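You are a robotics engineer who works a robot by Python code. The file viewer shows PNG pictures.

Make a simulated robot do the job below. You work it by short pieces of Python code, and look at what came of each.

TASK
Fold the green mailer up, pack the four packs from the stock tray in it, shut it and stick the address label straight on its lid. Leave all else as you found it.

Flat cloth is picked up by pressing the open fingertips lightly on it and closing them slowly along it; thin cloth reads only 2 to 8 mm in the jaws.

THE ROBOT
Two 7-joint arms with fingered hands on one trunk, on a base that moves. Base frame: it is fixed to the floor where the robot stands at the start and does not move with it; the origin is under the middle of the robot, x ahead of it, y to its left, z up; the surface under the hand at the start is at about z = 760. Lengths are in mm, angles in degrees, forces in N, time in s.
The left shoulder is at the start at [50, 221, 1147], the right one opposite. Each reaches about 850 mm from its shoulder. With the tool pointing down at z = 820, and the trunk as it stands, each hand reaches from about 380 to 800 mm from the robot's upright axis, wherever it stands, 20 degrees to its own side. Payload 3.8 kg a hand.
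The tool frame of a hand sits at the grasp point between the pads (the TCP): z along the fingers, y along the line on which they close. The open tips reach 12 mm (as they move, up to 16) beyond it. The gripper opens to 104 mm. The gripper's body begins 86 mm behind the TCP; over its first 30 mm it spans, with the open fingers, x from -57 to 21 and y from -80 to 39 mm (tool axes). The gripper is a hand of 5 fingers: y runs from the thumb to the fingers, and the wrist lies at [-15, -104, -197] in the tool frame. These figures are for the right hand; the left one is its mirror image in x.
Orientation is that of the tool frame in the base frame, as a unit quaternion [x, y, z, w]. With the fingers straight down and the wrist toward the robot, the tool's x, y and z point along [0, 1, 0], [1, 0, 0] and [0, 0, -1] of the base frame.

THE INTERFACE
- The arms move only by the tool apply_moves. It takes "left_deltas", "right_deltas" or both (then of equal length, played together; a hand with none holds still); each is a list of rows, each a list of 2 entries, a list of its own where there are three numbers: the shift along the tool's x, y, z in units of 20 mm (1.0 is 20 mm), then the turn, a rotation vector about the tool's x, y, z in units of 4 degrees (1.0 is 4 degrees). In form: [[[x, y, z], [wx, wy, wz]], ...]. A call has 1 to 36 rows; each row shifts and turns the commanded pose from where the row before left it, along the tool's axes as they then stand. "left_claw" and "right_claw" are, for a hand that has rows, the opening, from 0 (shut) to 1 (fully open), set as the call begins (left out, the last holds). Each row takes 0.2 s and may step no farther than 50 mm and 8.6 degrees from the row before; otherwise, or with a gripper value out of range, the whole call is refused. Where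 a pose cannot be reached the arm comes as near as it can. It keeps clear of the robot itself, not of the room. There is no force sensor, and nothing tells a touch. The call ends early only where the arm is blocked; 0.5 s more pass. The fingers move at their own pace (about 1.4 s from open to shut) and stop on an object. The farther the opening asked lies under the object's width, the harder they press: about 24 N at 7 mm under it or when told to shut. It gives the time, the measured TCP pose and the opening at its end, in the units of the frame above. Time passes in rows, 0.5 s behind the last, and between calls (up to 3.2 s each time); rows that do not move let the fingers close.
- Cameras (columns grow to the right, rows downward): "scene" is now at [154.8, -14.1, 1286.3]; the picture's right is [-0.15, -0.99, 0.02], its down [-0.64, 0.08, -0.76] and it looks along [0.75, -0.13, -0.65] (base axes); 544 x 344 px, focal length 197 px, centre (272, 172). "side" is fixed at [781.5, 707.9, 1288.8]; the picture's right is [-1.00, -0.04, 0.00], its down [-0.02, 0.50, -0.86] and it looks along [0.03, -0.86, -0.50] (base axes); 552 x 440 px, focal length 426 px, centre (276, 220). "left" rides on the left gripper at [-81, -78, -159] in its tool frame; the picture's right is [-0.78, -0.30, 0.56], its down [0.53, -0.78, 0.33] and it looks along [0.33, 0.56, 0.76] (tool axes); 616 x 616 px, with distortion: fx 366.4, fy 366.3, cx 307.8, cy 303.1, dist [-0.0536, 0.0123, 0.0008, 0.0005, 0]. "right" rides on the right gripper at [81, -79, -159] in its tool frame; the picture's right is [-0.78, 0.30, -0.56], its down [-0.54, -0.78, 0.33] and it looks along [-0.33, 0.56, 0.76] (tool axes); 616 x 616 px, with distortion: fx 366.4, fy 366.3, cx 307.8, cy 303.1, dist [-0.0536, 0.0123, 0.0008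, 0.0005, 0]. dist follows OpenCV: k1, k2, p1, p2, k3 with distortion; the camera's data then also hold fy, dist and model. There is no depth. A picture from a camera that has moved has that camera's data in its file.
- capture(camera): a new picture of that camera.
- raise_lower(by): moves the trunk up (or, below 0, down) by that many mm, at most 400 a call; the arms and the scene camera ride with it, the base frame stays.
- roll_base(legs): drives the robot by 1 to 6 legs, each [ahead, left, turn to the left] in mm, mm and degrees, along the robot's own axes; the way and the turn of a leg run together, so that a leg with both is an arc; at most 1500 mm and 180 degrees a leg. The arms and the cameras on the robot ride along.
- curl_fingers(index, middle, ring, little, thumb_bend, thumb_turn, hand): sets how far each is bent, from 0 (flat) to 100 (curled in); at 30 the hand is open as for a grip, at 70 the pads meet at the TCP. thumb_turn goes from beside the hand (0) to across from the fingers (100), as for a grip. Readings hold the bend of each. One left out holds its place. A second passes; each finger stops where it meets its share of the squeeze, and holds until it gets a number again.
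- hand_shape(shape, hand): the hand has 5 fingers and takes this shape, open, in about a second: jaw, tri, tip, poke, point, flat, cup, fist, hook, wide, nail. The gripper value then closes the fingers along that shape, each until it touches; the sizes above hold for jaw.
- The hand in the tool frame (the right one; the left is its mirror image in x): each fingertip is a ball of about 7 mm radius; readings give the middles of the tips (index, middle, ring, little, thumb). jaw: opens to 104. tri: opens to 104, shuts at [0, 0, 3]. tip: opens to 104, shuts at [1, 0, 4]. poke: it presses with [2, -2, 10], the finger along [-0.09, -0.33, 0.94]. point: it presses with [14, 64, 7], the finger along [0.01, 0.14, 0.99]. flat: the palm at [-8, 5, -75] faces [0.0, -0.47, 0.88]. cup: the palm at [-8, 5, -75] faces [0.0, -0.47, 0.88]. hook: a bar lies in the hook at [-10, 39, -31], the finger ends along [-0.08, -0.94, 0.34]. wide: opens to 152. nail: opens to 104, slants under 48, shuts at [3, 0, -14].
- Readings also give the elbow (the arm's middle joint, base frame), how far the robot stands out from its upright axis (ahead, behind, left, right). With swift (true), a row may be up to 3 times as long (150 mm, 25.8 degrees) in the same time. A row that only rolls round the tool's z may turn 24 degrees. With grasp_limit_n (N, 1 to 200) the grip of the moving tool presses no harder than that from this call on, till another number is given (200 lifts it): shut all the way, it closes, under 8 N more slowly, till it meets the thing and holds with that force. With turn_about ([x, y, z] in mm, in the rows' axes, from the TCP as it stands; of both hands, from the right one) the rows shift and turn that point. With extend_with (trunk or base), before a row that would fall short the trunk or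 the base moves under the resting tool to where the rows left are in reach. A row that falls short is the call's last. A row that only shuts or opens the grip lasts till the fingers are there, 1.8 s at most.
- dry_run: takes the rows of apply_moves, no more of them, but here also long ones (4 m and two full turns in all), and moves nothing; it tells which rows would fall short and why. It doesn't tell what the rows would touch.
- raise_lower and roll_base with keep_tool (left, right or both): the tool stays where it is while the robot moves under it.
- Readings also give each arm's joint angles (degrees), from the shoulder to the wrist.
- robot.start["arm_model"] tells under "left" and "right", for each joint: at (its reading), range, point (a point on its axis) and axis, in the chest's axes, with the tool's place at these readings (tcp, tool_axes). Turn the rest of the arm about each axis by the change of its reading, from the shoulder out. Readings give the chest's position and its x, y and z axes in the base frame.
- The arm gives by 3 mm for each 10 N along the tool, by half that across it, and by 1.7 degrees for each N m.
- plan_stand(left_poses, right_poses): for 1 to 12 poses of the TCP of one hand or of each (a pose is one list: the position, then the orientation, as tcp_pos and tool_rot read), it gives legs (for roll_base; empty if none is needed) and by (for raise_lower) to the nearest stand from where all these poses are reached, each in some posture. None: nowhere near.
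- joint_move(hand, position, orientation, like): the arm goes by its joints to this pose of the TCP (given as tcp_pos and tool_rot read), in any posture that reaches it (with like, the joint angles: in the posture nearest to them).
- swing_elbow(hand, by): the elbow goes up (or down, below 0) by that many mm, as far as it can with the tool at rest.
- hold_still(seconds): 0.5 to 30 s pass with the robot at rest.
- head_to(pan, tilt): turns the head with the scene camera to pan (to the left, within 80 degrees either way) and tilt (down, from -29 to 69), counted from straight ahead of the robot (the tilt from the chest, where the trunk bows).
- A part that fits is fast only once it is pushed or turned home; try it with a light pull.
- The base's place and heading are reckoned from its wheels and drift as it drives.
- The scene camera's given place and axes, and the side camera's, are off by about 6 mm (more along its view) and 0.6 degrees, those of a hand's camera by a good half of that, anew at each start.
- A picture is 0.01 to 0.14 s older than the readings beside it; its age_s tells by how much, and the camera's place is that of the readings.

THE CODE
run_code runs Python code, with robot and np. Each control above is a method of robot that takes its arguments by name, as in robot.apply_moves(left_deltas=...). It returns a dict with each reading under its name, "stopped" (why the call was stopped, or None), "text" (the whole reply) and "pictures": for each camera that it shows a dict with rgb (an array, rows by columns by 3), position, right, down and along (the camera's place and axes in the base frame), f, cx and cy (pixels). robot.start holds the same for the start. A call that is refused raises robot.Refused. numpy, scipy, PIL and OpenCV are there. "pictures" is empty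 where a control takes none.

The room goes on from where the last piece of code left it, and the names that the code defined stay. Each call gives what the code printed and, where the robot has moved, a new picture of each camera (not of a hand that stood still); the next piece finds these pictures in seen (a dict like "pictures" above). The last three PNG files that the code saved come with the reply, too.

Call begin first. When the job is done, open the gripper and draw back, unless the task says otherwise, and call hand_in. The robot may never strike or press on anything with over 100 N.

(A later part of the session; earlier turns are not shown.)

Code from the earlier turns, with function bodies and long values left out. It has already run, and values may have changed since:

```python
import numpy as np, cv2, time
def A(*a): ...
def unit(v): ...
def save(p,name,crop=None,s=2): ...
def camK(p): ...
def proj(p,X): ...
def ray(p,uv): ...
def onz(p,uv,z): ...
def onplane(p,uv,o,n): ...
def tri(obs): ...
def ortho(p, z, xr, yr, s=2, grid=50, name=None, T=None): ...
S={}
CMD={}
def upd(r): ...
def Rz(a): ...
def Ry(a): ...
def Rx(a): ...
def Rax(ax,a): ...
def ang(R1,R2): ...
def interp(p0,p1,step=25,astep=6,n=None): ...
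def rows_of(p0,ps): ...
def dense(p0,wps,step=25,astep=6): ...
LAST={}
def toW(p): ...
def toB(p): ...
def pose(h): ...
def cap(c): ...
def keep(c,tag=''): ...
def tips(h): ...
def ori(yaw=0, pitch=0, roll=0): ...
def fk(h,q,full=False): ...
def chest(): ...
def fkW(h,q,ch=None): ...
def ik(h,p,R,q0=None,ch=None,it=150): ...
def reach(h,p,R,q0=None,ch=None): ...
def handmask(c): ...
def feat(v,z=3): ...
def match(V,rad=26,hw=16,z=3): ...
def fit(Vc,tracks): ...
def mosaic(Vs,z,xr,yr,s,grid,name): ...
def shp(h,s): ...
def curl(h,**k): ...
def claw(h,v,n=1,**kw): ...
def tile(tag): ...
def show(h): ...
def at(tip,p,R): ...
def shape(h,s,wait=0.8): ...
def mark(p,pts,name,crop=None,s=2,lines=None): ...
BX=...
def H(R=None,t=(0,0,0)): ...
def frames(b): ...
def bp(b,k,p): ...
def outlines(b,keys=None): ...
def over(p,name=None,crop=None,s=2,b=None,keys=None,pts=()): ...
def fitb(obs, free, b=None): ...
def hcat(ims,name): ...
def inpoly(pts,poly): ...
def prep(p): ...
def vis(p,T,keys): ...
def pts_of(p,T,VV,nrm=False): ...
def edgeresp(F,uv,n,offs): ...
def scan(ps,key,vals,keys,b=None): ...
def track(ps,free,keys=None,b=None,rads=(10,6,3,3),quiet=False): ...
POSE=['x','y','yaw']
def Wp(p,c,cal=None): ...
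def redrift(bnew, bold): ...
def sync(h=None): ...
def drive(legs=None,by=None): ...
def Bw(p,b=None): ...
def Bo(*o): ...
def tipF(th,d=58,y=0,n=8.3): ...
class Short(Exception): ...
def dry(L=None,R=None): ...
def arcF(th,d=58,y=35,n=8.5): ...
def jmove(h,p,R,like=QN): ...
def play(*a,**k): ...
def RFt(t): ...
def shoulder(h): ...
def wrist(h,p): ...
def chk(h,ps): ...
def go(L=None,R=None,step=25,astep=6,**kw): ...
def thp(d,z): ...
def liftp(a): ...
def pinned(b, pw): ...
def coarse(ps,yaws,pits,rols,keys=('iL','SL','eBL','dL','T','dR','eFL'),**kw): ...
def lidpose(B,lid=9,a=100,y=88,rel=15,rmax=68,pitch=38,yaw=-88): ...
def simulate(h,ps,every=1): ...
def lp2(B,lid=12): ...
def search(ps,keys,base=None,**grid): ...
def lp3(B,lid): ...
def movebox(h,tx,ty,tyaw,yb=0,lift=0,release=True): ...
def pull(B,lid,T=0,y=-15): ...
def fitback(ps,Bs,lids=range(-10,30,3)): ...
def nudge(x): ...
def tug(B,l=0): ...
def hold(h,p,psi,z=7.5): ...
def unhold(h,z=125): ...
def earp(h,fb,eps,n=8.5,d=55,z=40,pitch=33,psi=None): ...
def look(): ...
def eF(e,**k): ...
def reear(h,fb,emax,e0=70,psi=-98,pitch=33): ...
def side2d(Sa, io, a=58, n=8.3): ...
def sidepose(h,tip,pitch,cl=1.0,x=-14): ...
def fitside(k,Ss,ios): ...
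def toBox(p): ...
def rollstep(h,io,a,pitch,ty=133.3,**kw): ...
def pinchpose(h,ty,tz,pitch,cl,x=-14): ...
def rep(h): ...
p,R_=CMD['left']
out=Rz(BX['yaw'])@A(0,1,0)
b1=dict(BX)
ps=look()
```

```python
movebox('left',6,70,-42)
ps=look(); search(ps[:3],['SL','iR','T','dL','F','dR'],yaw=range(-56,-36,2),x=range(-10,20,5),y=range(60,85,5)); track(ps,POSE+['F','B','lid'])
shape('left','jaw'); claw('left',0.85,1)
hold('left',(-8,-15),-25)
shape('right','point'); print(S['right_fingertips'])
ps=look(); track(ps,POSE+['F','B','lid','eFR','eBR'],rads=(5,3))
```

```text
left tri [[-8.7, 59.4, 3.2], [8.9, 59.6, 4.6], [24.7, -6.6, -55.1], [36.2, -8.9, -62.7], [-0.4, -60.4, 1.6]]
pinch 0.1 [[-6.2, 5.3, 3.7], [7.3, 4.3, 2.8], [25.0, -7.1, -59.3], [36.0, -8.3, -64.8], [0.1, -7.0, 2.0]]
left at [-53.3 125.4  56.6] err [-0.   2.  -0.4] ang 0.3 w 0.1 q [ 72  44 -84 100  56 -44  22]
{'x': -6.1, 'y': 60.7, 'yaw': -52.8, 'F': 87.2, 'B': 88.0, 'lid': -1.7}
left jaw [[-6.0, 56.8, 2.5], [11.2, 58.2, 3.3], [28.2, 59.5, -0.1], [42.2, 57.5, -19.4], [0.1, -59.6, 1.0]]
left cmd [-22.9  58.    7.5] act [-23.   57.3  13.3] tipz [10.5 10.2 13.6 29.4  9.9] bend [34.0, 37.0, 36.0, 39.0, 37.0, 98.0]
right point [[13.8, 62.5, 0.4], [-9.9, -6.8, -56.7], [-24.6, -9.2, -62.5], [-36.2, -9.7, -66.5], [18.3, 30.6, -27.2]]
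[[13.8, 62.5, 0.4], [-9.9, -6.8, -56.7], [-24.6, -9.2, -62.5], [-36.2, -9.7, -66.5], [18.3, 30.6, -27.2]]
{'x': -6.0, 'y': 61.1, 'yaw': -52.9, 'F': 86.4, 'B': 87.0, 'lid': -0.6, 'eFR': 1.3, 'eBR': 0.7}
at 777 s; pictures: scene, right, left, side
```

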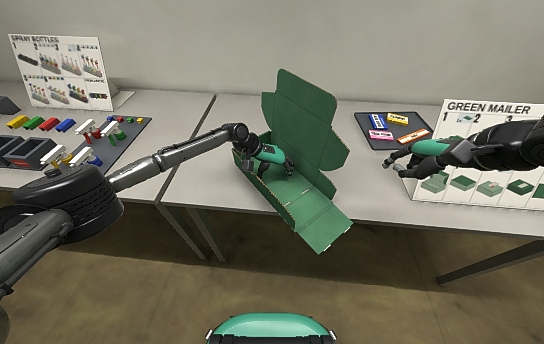

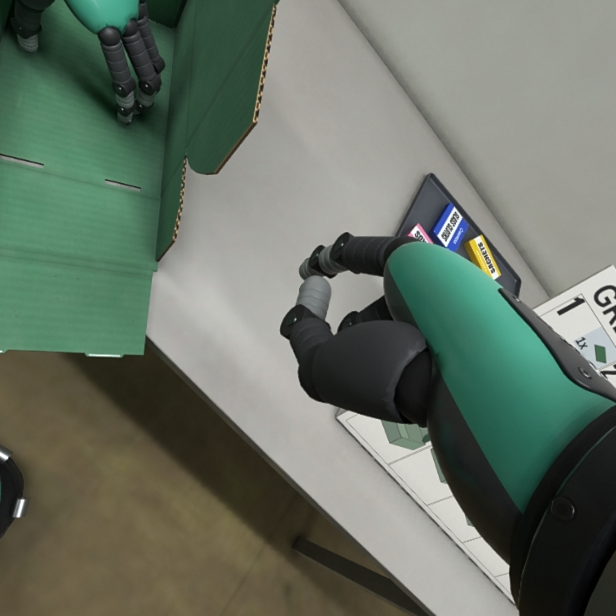

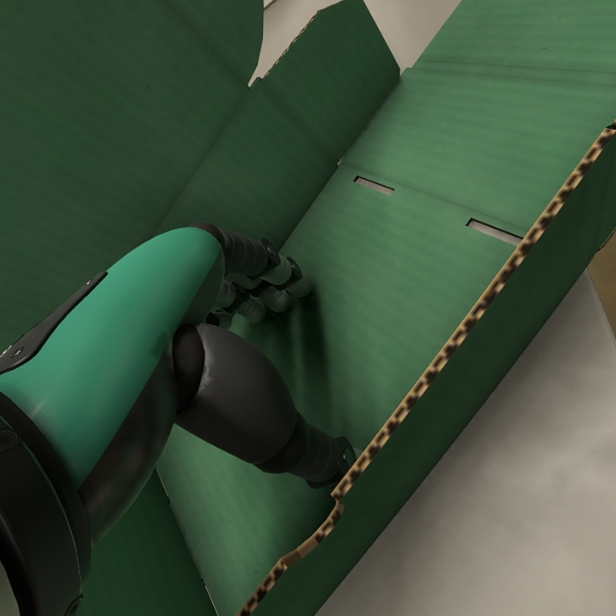

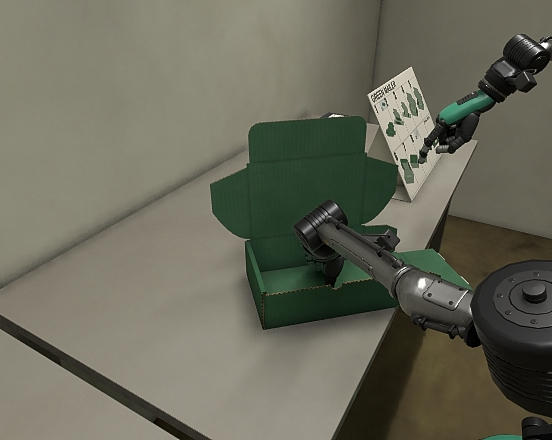

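```python
PT=A(S['right_fingertips'][0])*A(-1,1,1); h='right'
out=Rz(BX['yaw'])@A(0,-1,0)
def eB(e,**k): return earp(h,'B',e,z=38,pitch=35,psi=np.interp(e,[0,112],[-105,-96]),**k)
w0=eB(0,n=26)
RB=[(A(-200,-200,130),ori(35,20)),(w0[0]+out*75+A(0,0,50),w0[1]),(w0[0]+out*60,w0[1]),w0]+[eB(e) for e in (0,15,30,45,60,75,90,102,114,122,127)]
simulate(h,RB,2)
if dry(R=RB):
    go(R=RB[:3],quiet=True); go(R=RB[3],step=12,quiet=True); go(R=RB[4:],step=6)
    ps=look(); track(ps,POSE,['base','SL','iR','F','eFR','T','dL'],quiet=True); scan(ps,'eBR',np.arange(100,140,3),['eBR']); track(ps,POSE+['F','B','lid','eBR'],rads=(6,4,3))
    go(R=[eB(e) for e in (115,100,85,75)],step=8,quiet=True)
    go(R=[(CMD[h][0]+out*70+A(0,0,10),CMD[h][1])],quiet=True)
    ps=look(); scan(ps,'eBR',np.arange(66,110,3),['eBR']); track(ps,POSE+['F','B','lid','eBR'],rads=(6,4,3))
def eF(e,**k): return earp(h,'F',e,z=40,pitch=28,psi=np.interp(e,[0,112],[-82,-98]),**k)
w0=eF(0,n=22)
RF_=[(w0[0]+out*50,w0[1]),w0]+[eF(e) for e in (0,15,30,45,60,75,90,102,114,121,126)]
simulate(h,RF_,3); dry(R=RF_)
```

```text
[-200. -200.  130.] e 0 q [ 32 109 -58 135  68   2  11] el [-564. -435.  470.] wr [-327. -307.  280.] cam [-351. -207.  253.]
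[-151. -217.    2.] e 0 q [  0  69 -27  93 -16  38  64] el [-537. -418.  281.] wr [-261. -382.  104.] cam [-310. -289.   88.]
[-113. -166.    2.] e 0 q [ 14  63 -36  92 -26  32  72] el [-509. -402.  254.] wr [-224. -332.  104.] cam [-273. -239.   88.]
[-130. -141.    2.] e 0 q [  8  63 -35  99 -24  24  70] el [-522. -404.  255.] wr [-247. -302.  104.] cam [-292. -207.   88.]
[-133. -111.    2.] e 0 q [  8  62 -37 104 -26  16  71] el [-522. -399.  247.] wr [-257. -267.  104.] cam [-298. -170.   88.]
[-121.  -85.    2.] e 0 q [ 13  59 -42 105 -28   9  73] el [-509. -391.  237.] wr [-251. -235.  104.] cam [-288. -137.   88.]
[-103.  -71.    2.] e 0 q [ 19  57 -48 103 -29   6  75] el [-492. -384.  231.] wr [-238. -218.  104.] cam [-271. -118.   88.]
[-91. -68.   2.] e 0 q [ 23  56 -50 101 -29   6  77] el [-481. -380.  230.] wr [-226. -214.  104.] cam [-259. -114.   88.]
every row is in reach
right at [-91.5 -68.7   1.7] err [-0.7 -1.1 -0.8] ang 0.3 w 0.0 q [ 24  57 -52 101 -20   6  68]
{'x': -6.3, 'y': 61.2, 'yaw': -52.9, 'F': 86.5, 'B': 88.5, 'lid': -3.5, 'eBR': 126.7}
{'x': -5.8, 'y': 61.2, 'yaw': -52.7, 'F': 86.2, 'B': 88.6, 'lid': -3.5, 'eBR': 82.3}
[-291.  -32.   11.] e 0 q [-38  43 -19 137 -25 -18  42] el [-685. -342.  227.] wr [-445. -136.  136.] cam [-456.  -32.  115.]
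[-233.  -26.   11.] e 0 q [-19  48 -27 131 -13 -23  41] el [-614. -359.  205.] wr [-383. -135.  136.] cam [-398.  -32.  115.]
[-189.  -48.   11.] e 0 q [ -2  59 -36 124   1 -15  40] el [-550. -393.  235.] wr [-326. -173.  136.] cam [-352.  -72.  115.]
[-147.  -38.   11.] e 0 q [ 24  61 -56 115  15 -10  34] el [-486. -396.  251.] wr [-269. -177.  136.] cam [-306.  -79.  115.]
[-131.  -20.   11.] e 0 q [ 32  59 -63 112  19 -10  32] el [-463. -388.  248.] wr [-251. -162.  136.] cam [-290.  -65.  115.]
every row is in reach
at 792 s; pictures: scene, right, side
```

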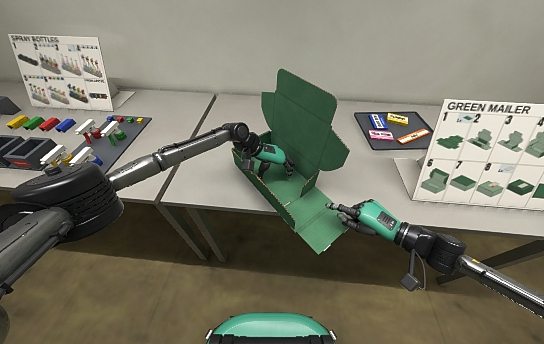

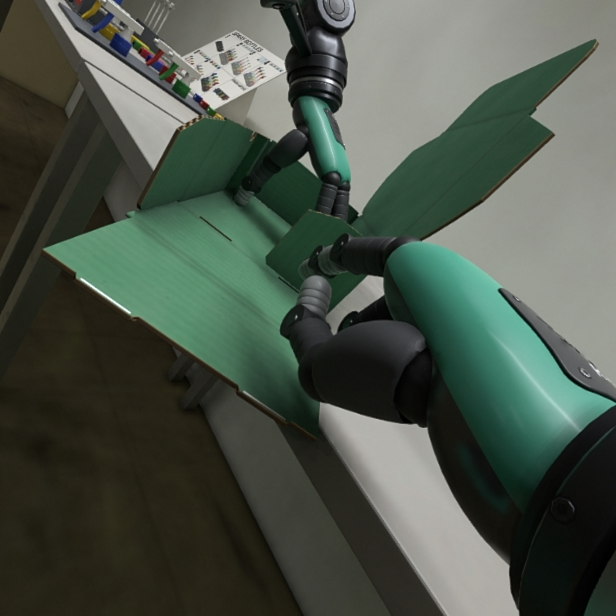

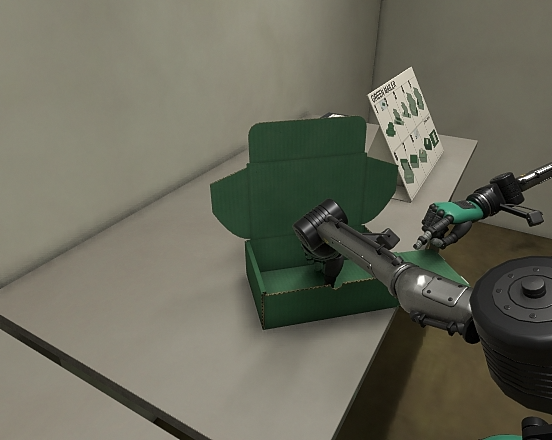

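```python
RF_=[(w0[0]+out*38,w0[1]),w0]+[eF(e) for e in (0,15,30,45,60,75,90,102,114,123,130)]
go(R=RF_[0],quiet=True); go(R=RF_[1],step=12,quiet=True); go(R=RF_[2:],step=6)
ps=look(); track(ps,POSE,['base','SL','iR','F','T','dL'],quiet=True); scan(ps,'eFR',np.arange(100,145,3),['eFR']); track(ps,POSE+['F','B','lid','eFR'],rads=(6,4,3))
go(R=[eF(e) for e in (115,100,85,75)],step=8,quiet=True)
go(R=[(CMD[h][0]+out*55+A(0,0,5),CMD[h][1])],quiet=True)
ps=look(); scan(ps,'eFR',np.arange(66,110,3),['eFR']); track(ps,POSE+['F','B','lid','eFR'],rads=(6,4,3))
reear('right','B',133)
ps=look(); track(ps,POSE+['F','B','lid','eFR','eBR'],rads=(4,3))
hcat([over(ps[3],None,(200,0,616,400),1.4),over(ps[1],None,(50,50,450,450),1.4)],'a.png')
```

```text
right at [-129.6  -17.4    9.7] err [ 0.2 -0.7 -1.3] ang 0.2 w 95.9 q [ 32  58 -63 112  18 -10  33]
{'x': -5.7, 'y': 61.5, 'yaw': -52.8, 'F': 86.3, 'B': 89.3, 'lid': -4.4, 'eFR': 134.0}
{'x': -5.8, 'y': 61.5, 'yaw': -52.9, 'F': 86.5, 'B': 89.4, 'lid': -4.8, 'eFR': 88.9}
{'x': -5.8, 'y': 61.5, 'yaw': -53.0, 'F': 86.6, 'B': 89.1, 'lid': -4.1, 'eBR': 131.6}
{'x': -6.3, 'y': 61.2, 'yaw': -52.7, 'F': 86.4, 'B': 88.3, 'lid': -3.2, 'eBR': 89.0}
{'x': -6.3, 'y': 61.2, 'yaw': -52.7, 'F': 86.4, 'B': 88.2, 'lid': -3.0, 'eFR': 89.1, 'eBR': 88.9}
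at 812 s; pictures: scene, right, side, a.png
```

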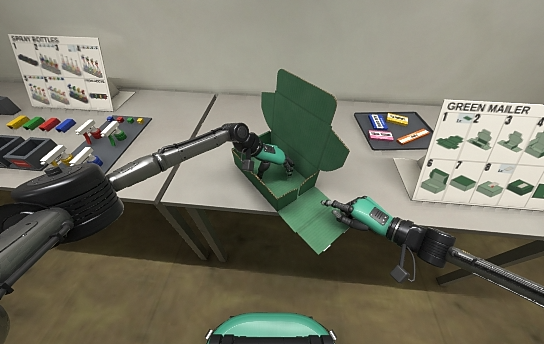

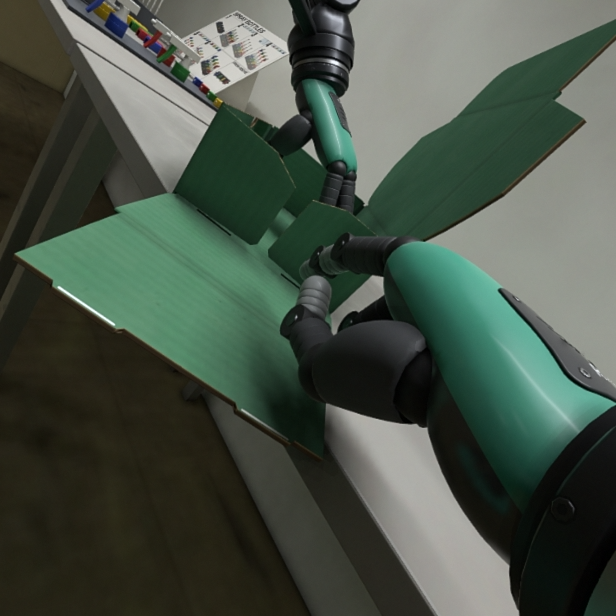

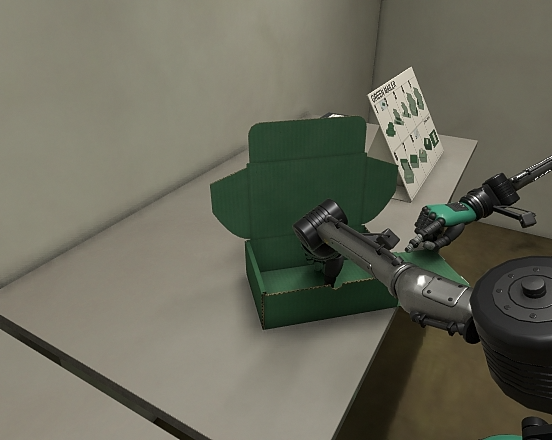

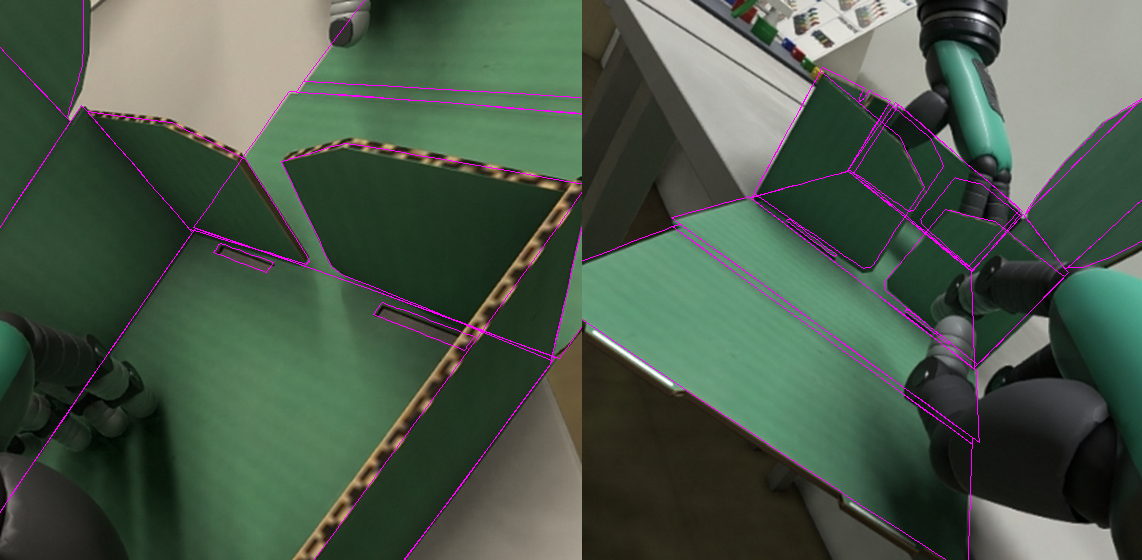

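```python
p,R_=CMD['left']; go(L=[(A(p[0],p[1],24),R_)],step=6,quiet=True); claw('left',0.85,1)
go(L=[(Bw((-6,42,24)),Bo(-20))],step=12,quiet=True); go(L=[(Bw((-6,42,7)),Bo(-20))],step=4,quiet=True); show('left')
ps=look(); track(ps,POSE+['F','B','lid','eFR','eBR'],rads=(4,3))
h='right'
pre=[sidepose(h,(320,45),45),sidepose(h,(315,-16),55),sidepose(h,(270,-16),55)]
SW=[((0,0),55),((10,0),52),((20,0),49),((32,0),46),((48,0),41),((64,0),38),((78,0),36),((88,2),35),((90,15),35),((90,30),35),((90,45),35)]
Rw=[sidepose(h,side2d(*a),p) for a,p in SW]
w1=at(PT*A(-1,1,1),Bw((-10,-310,55)),Bo(92,40))
simulate(h,[w1]+pre+Rw,3)
if dry(R=[w1]+pre+Rw):
    go(R=w1,quiet=True); shape(h,'jaw')
    go(R=pre[:2],quiet=True); go(R=pre[2],step=8); print(tips(h)[:4,2])
    go(R=Rw[:6],step=7,astep=3); show('left')
    ps=fitside('R',range(54,76,3),range(-10,20,5))
```

```text
left cmd [23.5 91.4  7. ] act [24.1 90.7 13.9] tipz [11.4 10.9 14.5 30.  10.5] bend [36.0, 36.0, 36.0, 38.0, 35.0, 98.0]
{'x': -6.3, 'y': 60.2, 'yaw': -52.6, 'F': 86.8, 'B': 88.4, 'lid': -3.1, 'eFR': 88.3, 'eBR': 88.5}
[-287. -162.   15.] e 0 q [-57  59   9 121  10  26  24] el [-669. -401.  312.] wr [-437. -304.   99.] cam [-463. -202.   87.]
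[-258. -115.  -63.] e 0 q [-26  41 -18  94   3  45  18] el [-649. -332.  196.] wr [-425. -262.  -35.] cam [-447. -157.  -35.]
[-256. -113.    0.] e 0 q [-37  49  -9 114   7  29  19] el [-665. -365.  242.] wr [-419. -257.   51.] cam [-441. -153.   46.]
[-208.  -77.   93.] e 0 q [-31  60  -4 135  14  -5  26] el [-618. -400.  267.] wr [-361. -212.  184.] cam [-384. -109.  170.]
[-147.  -30.  114.] e 0 q [  2  57 -26 131  20 -21  26] el [-537. -387.  229.] wr [-296. -163.  215.] cam [-320.  -60.  199.]
[-124.  -12.  102.] e 0 q [ 10  51 -33 126  21 -23  23] el [-515. -368.  208.] wr [-272. -145.  204.] cam [-296.  -42.  187.]
every row is in reach
right jaw [[6.1, 58.8, 2.9], [-11.2, 58.9, 4.6], [-27.4, 58.9, -0.2], [-43.3, 57.2, -18.6], [-0.5, -59.8, 1.8]]
right at [-256.5 -115.4  -63.2] err [ 2.  -0.2 -0.7] ang 0.2 w 103.9 q [-27  38 -15  94  -2  45  22]
[-16.8 -17.6 -14.8  -5.6]
right at [-206.6  -76.1   92.5] err [ 1.4  0.5 -0.2] ang 0.2 w 104.0 q [-31  61  -4 135   9  -4  33]
left cmd [23.5 91.4  7. ] act [24.  91.5 14.7] tipz [12.3 11.8 15.5 31.  11. ] bend [36.0, 36.0, 36.0, 38.0, 36.0, 98.0]
{'x': -5.4, 'y': 61.0, 'yaw': -53.0, 'F': 86.7, 'B': 91.2, 'lid': -7.3, 'SR': 67.0, 'rR': -4.6, 'iR': 6.2}
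at 828 s; pictures: scene, right, left, side
```

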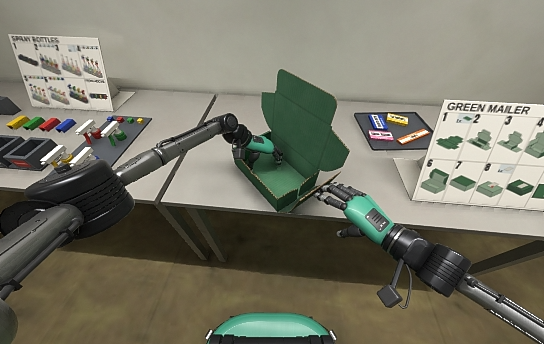

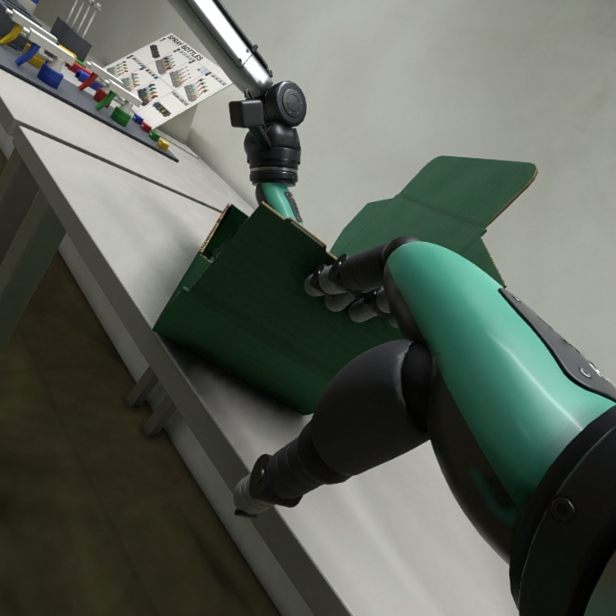

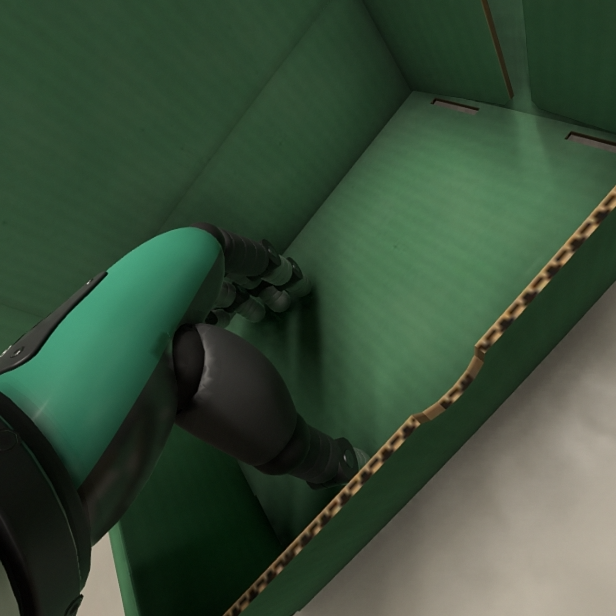

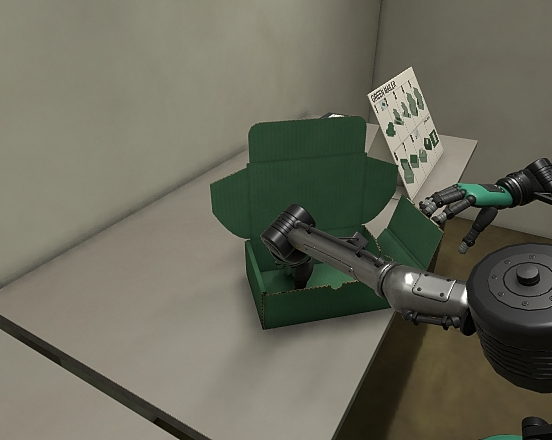

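```python
go(R=Rw[6:],step=6,astep=3,quiet=True)
ps=fitside('R',range(84,96,2),range(30,60,5))
for a in ((60,58,38),(75,59,38),(88,60,35),(100,61,29),(112,62,22),(125,63,13),(138,64,4),(150,64,-2),(158,64,-5)): rollstep('right',*a)
show('left'); i1=mark(cap('left'),[],None,(316,30,616,260),2)
ps=look(); track(ps,POSE,['base','F','T','dR','dL','SL','SR'],rads=(5,3))
```

```text
{'x': -6.4, 'y': 60.0, 'yaw': -52.8, 'F': 86.6, 'B': 91.1, 'lid': -7.1, 'SR': 94.4, 'rR': 103.2, 'iR': -70.7}
60 cl 0.57 want [ 75.1 122. ] mid [ -1.5 -75.2 131.9] thumb [ -12.6 -123.9   96.5] err 10.1
75 cl 0.69 want [ 65.7 108.6] mid [ -2.6 -68.6 121.8] thumb [ -13.3 -116.2   88.1] err 14.1
STOPPED: stopped in row 3 (right hand): the arm was blocked; the commanded pose is now the measured one
  ! stopped in row 3 (right hand) the arm was blocked; the commanded pose is now the measured one
right at [-89.5  11.9 112.9] err [ 4.1  0.5 40.3] ang 1.9 w 77.1 q [ 20  47 -40 120  20 -24  24]
Traceback (most recent call last):
  File "code93", line 4, in <module>
    for a in ((60,58,38),(75,59,38),(88,60,35),(100,61,29),(112,62,22),(125,63,13),(138,64,4),(150,64,-2),(158,64,-5)): rollstep('right',*a)
                                                                                                                        ~~~~~~~~^^^^^^^^^^^^
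  File "code80", line 6, in rollstep
    go(**{k:[sidepose(h,tip,pitch,cl)],('lc' if h=='left' else 'rc'):cl},step=6,astep=3,quiet=True,**kw)
    ~~^^^^^^^^^^^^^^^^^^^^^^^^^^^^^^^^^^^^^^^^^^^^^^^^^^^^^^^^^^^^^^^^^^^^^^^^^^^^^^^^^^^^^^^^^^^^^^^^^^
  File "code37", line 15, in go
    return play(l,r,**kw)
  File "code34", line 12, in play
    with contextlib.redirect_stdout(buf): return _play(*a,**k)
                                                 ~~~~~^^^^^^^^
Short: stopped in row 3 (right hand): the arm was blocked; the commanded pose is now the measured one
at 837 s; pictures: scene, right, side
```

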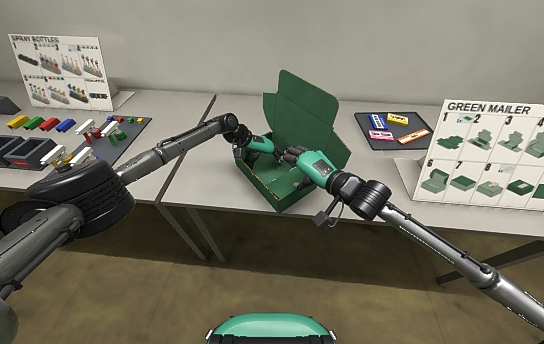

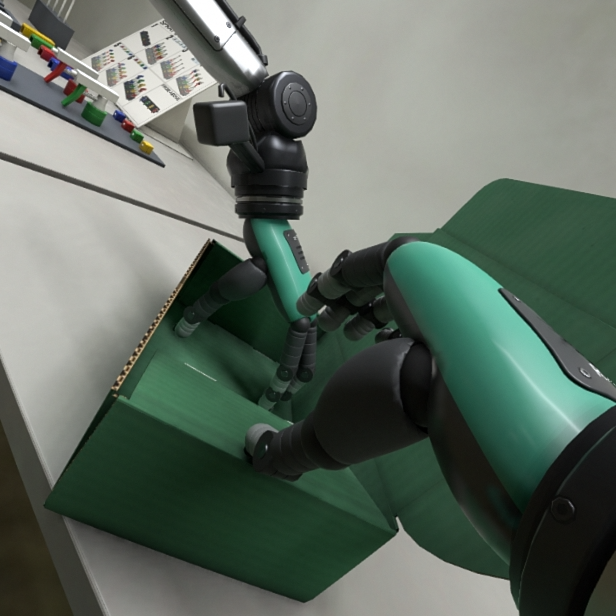

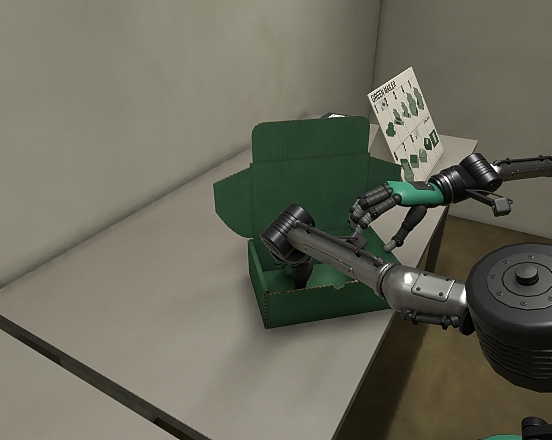

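```python
print(LAST['r']['text'][-900:])
BX.update(SR=90,rR=60,iR=60)
ps=fitside('R',range(78,96,2),range(60,150,5)); rep('right'); show('left')
hcat([over(ps[1],None,(20,220,450,616),1.5,keys=['SR','rR','iR','F']),over(ps[3],None,(250,0,616,400),1.5,keys=['SR','rR','iR','F','base'])],'a.png')
```

```text
74.8, 50.6, 96.1, -52.3, -52.7]
left_elbow: [576.0, 436.8, 1042.5]
right_tcp_pos: [627.2, 54.7, 872.9]
right_tool_rot: [0.565, 0.762, 0.251, 0.19]
right_width: 77.1
right_shape: jaw
right_bend: [42.0, 42.0, 41.0, 44.0, 34.0, 99.0]
right_fingertips: [[5.8, 44.3, 3.4], [-10.6, 45.2, 3.8], [-26.9, 45.0, -0.2], [-41.2, 42.6, -13.0], [3.6, -35.9, 4.7]]
right_joint angles: [20.3, 46.9, -39.5, 120.2, 20.3, -23.7, 24.4]
right_elbow: [133.6, -144.6, 957.3]
right joints allow a turn about the tool's z of: [60.0, -20.0]
trunk travel left (down, up): [-239.0, 217.0]
robot x, y, heading: [183.3, 290.0, -21.9]
stands out: [677.0, 387.0, 355.0, 499.0]
chest position: [189.1, 289.2, 1166.1]
chest axes: [[0.9207, -0.3701, -0.1243], [0.3729, 0.9279, -0.0004], [0.1155, -0.046, 0.9922]]
head pan, tilt: [0.0, 41.9]
stopped in row 3 (right hand): the arm was blocked; the commanded pose is now the measured one
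{'x': -11.1, 'y': 57.4, 'yaw': -53.4, 'F': 86.7, 'B': 93.4, 'lid': -10.1, 'SR': 88.7, 'rR': 61.6, 'iR': 50.8}
w 77.1 idx [-17.1 -52.7 136.6] mid [ -0.7 -51.3 136.9] th [ -13.  -116.1   87.6] err [0. 0. 0.]
left cmd [23.5 91.4  7. ] act [23.4 90.5 13.2] tipz [10.8 10.2 13.9 29.4  9.3] bend [36.0, 37.0, 36.0, 38.0, 36.0, 98.0]
at 837 s; pictures: a.png
```

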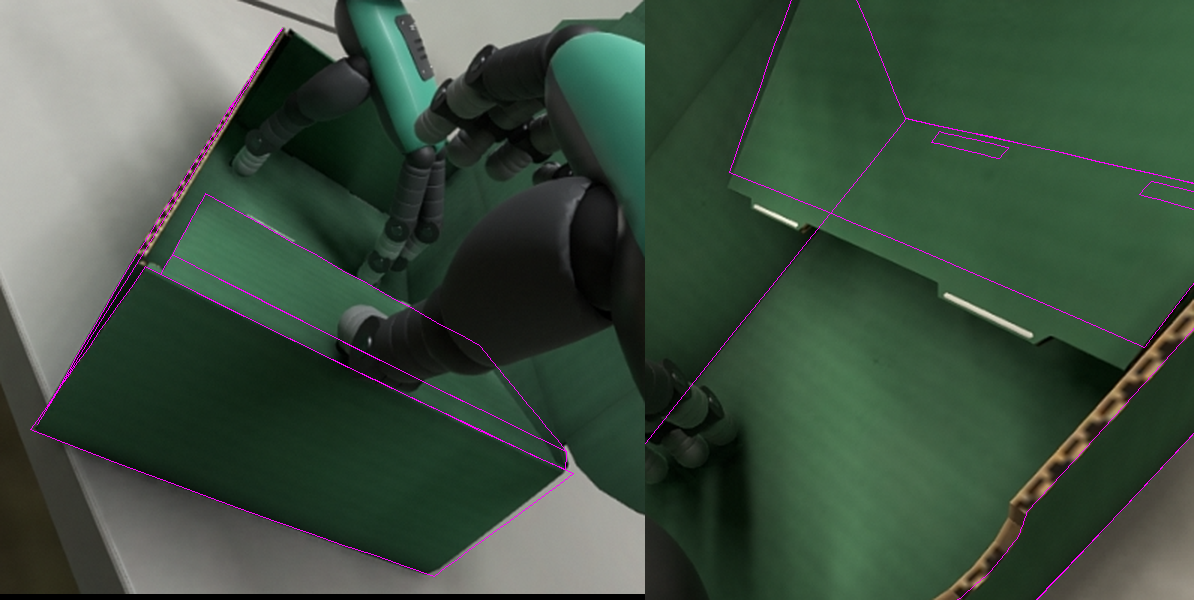

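```python
import inspect
ps=look()
track(ps,POSE+['F','B','lid','SR','rR','iR'],rads=(6,4,3))
rep('right'); rep('left')
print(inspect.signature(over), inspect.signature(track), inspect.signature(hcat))
over(ps[0],'a.png'); over(ps[1],'b.png'); over(ps[2],'c.png',None,2)
```

```text
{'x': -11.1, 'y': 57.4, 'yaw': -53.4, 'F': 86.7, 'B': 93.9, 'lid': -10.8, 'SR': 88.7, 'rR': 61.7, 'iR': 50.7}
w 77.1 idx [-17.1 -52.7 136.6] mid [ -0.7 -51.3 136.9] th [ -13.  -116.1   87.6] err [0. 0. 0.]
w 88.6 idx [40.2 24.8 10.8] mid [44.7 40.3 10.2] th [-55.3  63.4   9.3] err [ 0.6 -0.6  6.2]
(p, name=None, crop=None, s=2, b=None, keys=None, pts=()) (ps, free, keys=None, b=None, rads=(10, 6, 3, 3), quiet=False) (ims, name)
at 837 s; pictures: a.png, b.png, c.png
```

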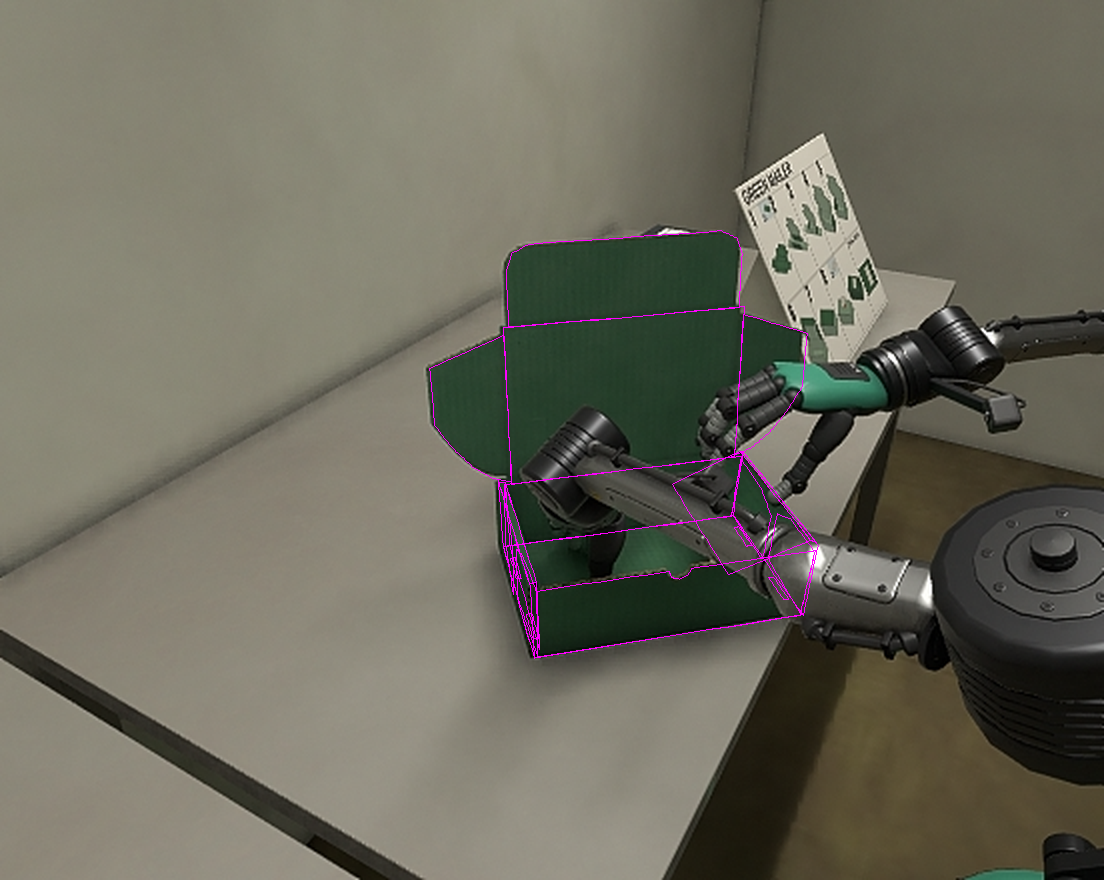

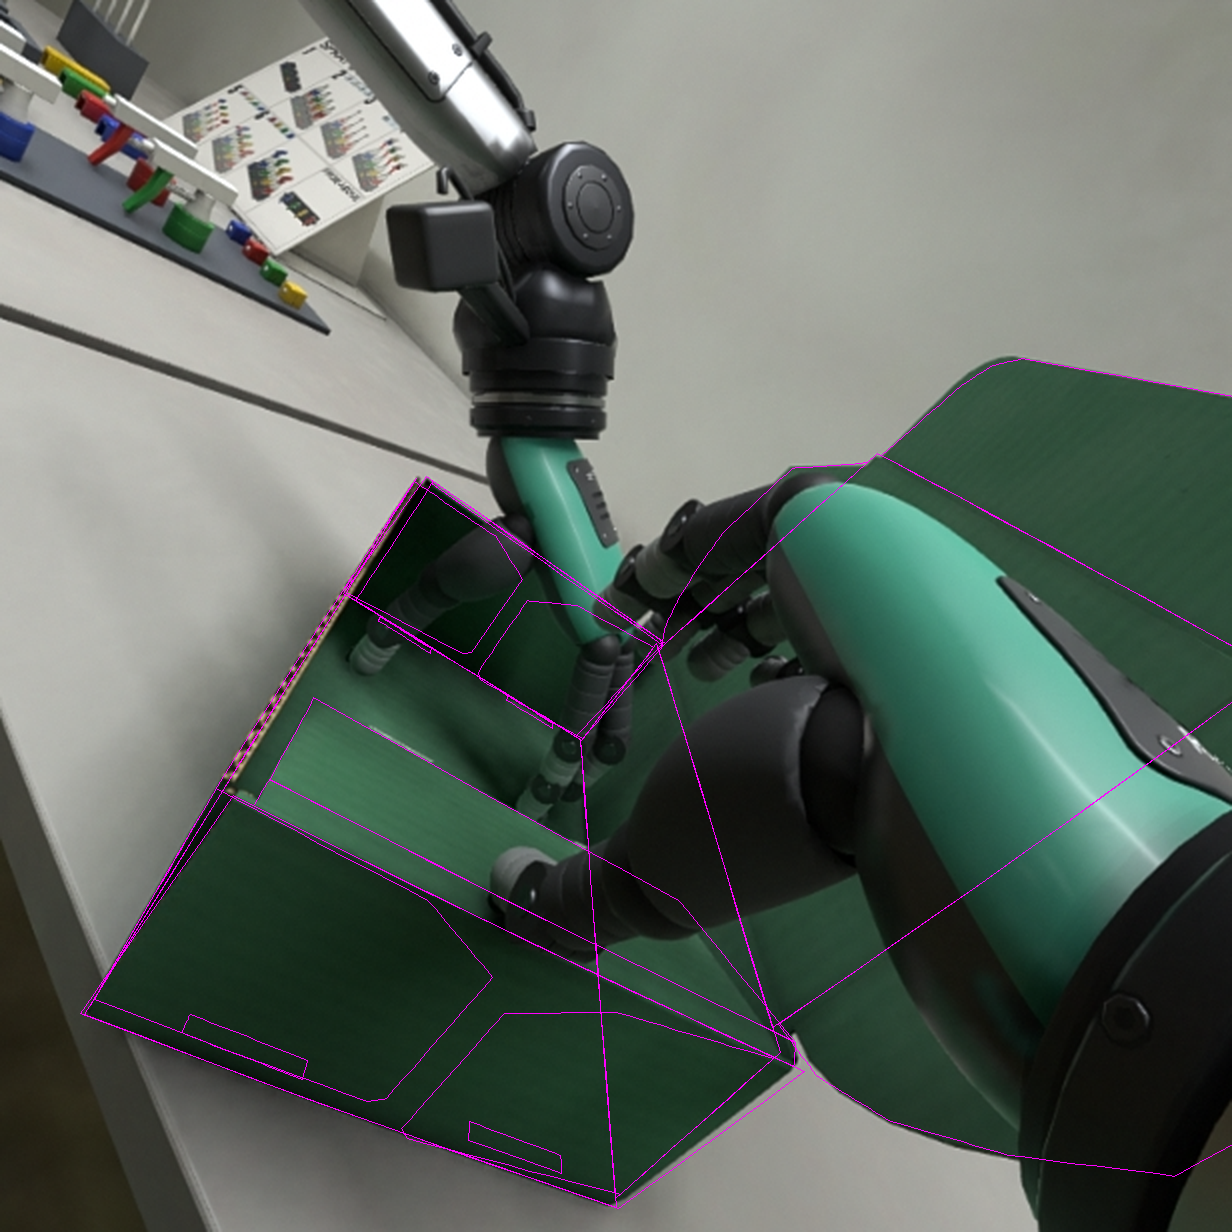

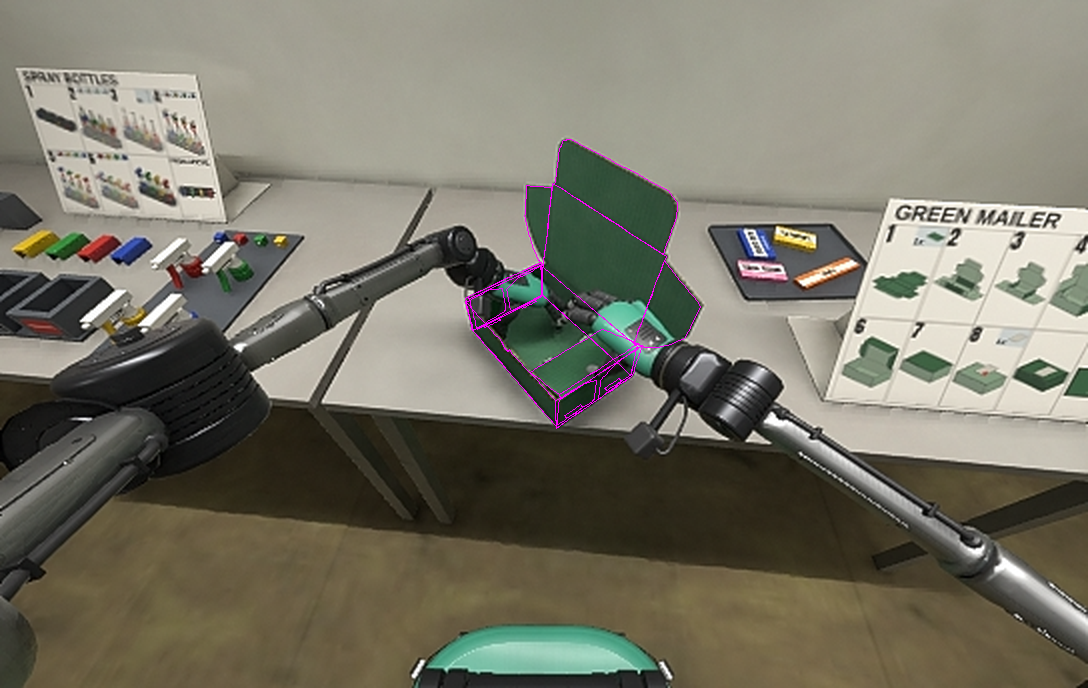

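```python
def thumbpose(h,ty,tz,pitch,cl,x=-14):
    s=1 if h=='left' else -1; half=(14.5+104*cl)/2
    return at(A(0,-half,3.0),Bw((x,s*ty,tz)),Bo(-90*s,pitch))
go(R=[thumbpose('right',120,93,33,0.6)],rc=0.6,step=4,quiet=True)
rep('right')
ps=fitside('R',np.arange(50,96,3),np.arange(40,125,5))
over(ps[1],'b.png',None,1.5)
```

```text
w 58.4 idx [-21.4 -57.7 125.9] mid [ -5.1 -57.9 125.5] th [ -15.7 -117.1   87.4] err [-1.6 -3.2 -8.8]
{'x': -12.8, 'y': 56.4, 'yaw': -53.7, 'F': 86.7, 'B': 94.4, 'lid': -11.1, 'SR': 91.5, 'rR': 100.9, 'iR': 6.5}
at 838 s; pictures: scene, right, side, b.png
```

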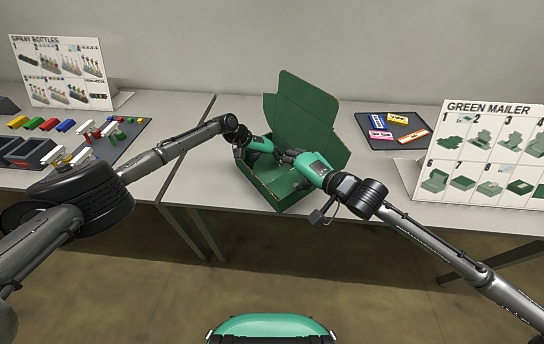

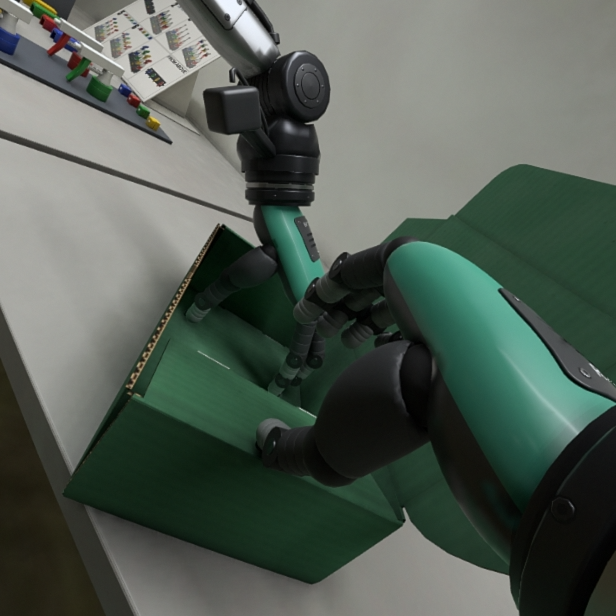

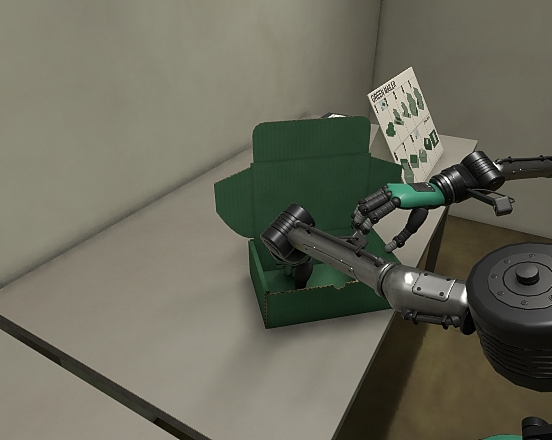

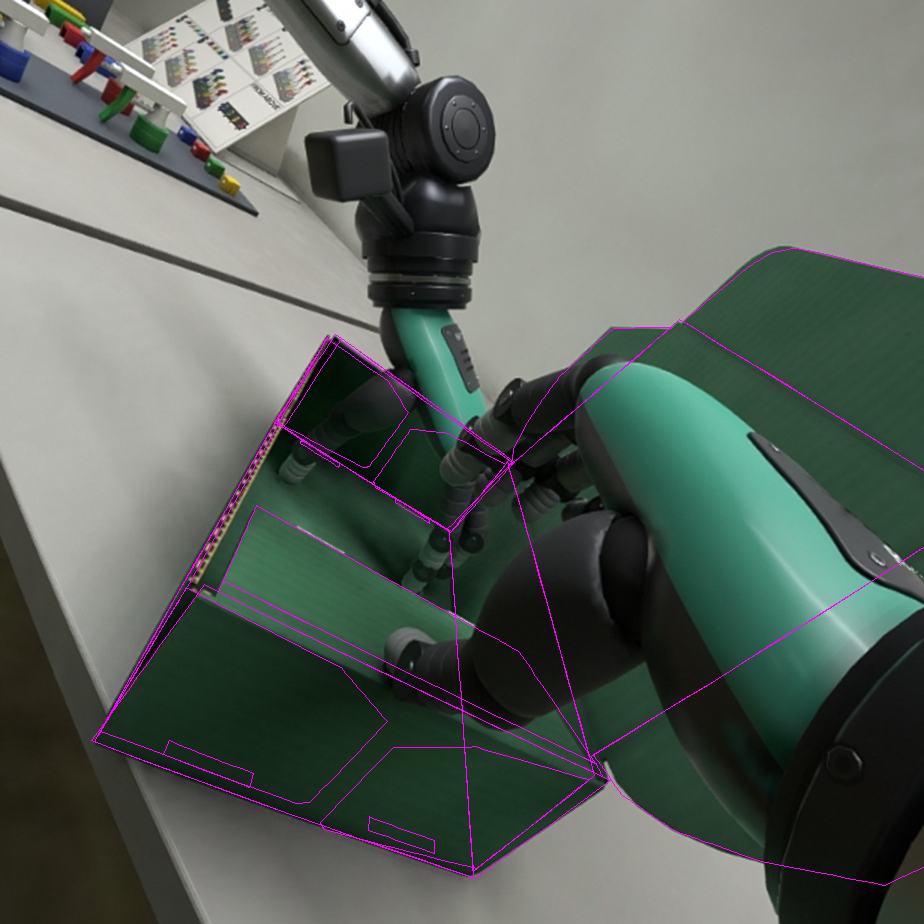

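```python
p,R_=CMD['right']
go(R=[(p+A(0,0,10),R_)],step=5,quiet=True); rep('right')
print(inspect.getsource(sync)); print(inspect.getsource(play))
```

```text
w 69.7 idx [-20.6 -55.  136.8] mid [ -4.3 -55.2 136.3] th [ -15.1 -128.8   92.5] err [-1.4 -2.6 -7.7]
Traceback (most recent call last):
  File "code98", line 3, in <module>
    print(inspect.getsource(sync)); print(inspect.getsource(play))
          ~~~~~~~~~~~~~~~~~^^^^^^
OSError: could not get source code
at 839 s; pictures: scene, right, side
```

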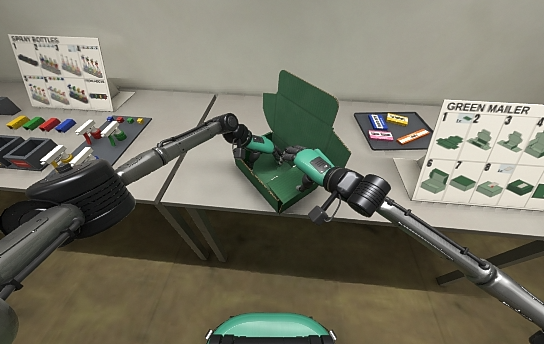

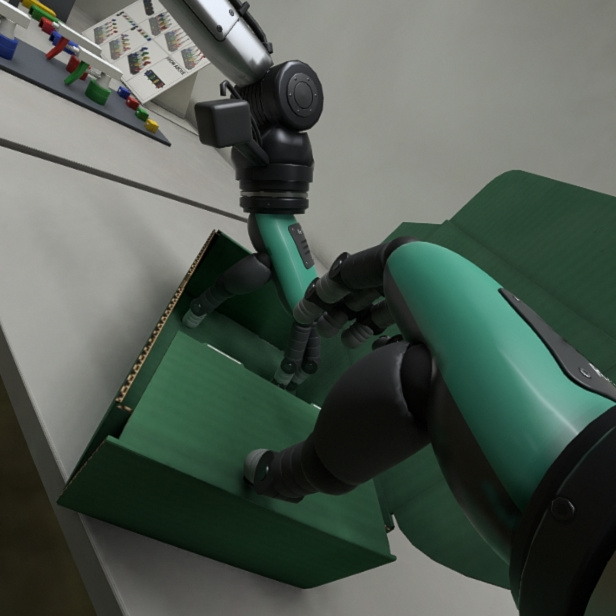

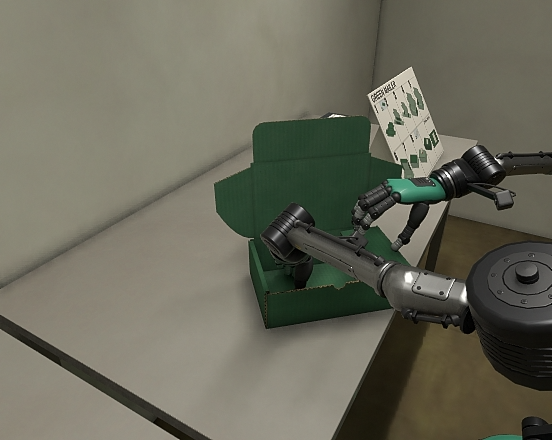

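```python
p,R_=CMD['right']
go(R=[(p+Rz(BX['yaw'])@A(0,-15,60),R_)],step=8,quiet=True); rep('right')
claw('right',1.0,2); rep('right')
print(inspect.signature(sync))
ps=fitside('R',np.arange(30,96,3),np.arange(30,125,5))
over(ps[1],'b.png',None,1.5)
```

```text
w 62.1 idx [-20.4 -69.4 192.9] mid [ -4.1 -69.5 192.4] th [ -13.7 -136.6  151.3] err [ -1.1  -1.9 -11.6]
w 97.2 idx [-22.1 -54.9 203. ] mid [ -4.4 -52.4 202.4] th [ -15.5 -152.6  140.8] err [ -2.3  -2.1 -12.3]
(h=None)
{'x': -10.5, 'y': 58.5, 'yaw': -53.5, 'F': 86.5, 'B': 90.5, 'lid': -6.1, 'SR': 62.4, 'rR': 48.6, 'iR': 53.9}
at 847 s; pictures: scene, right, side, b.png
```

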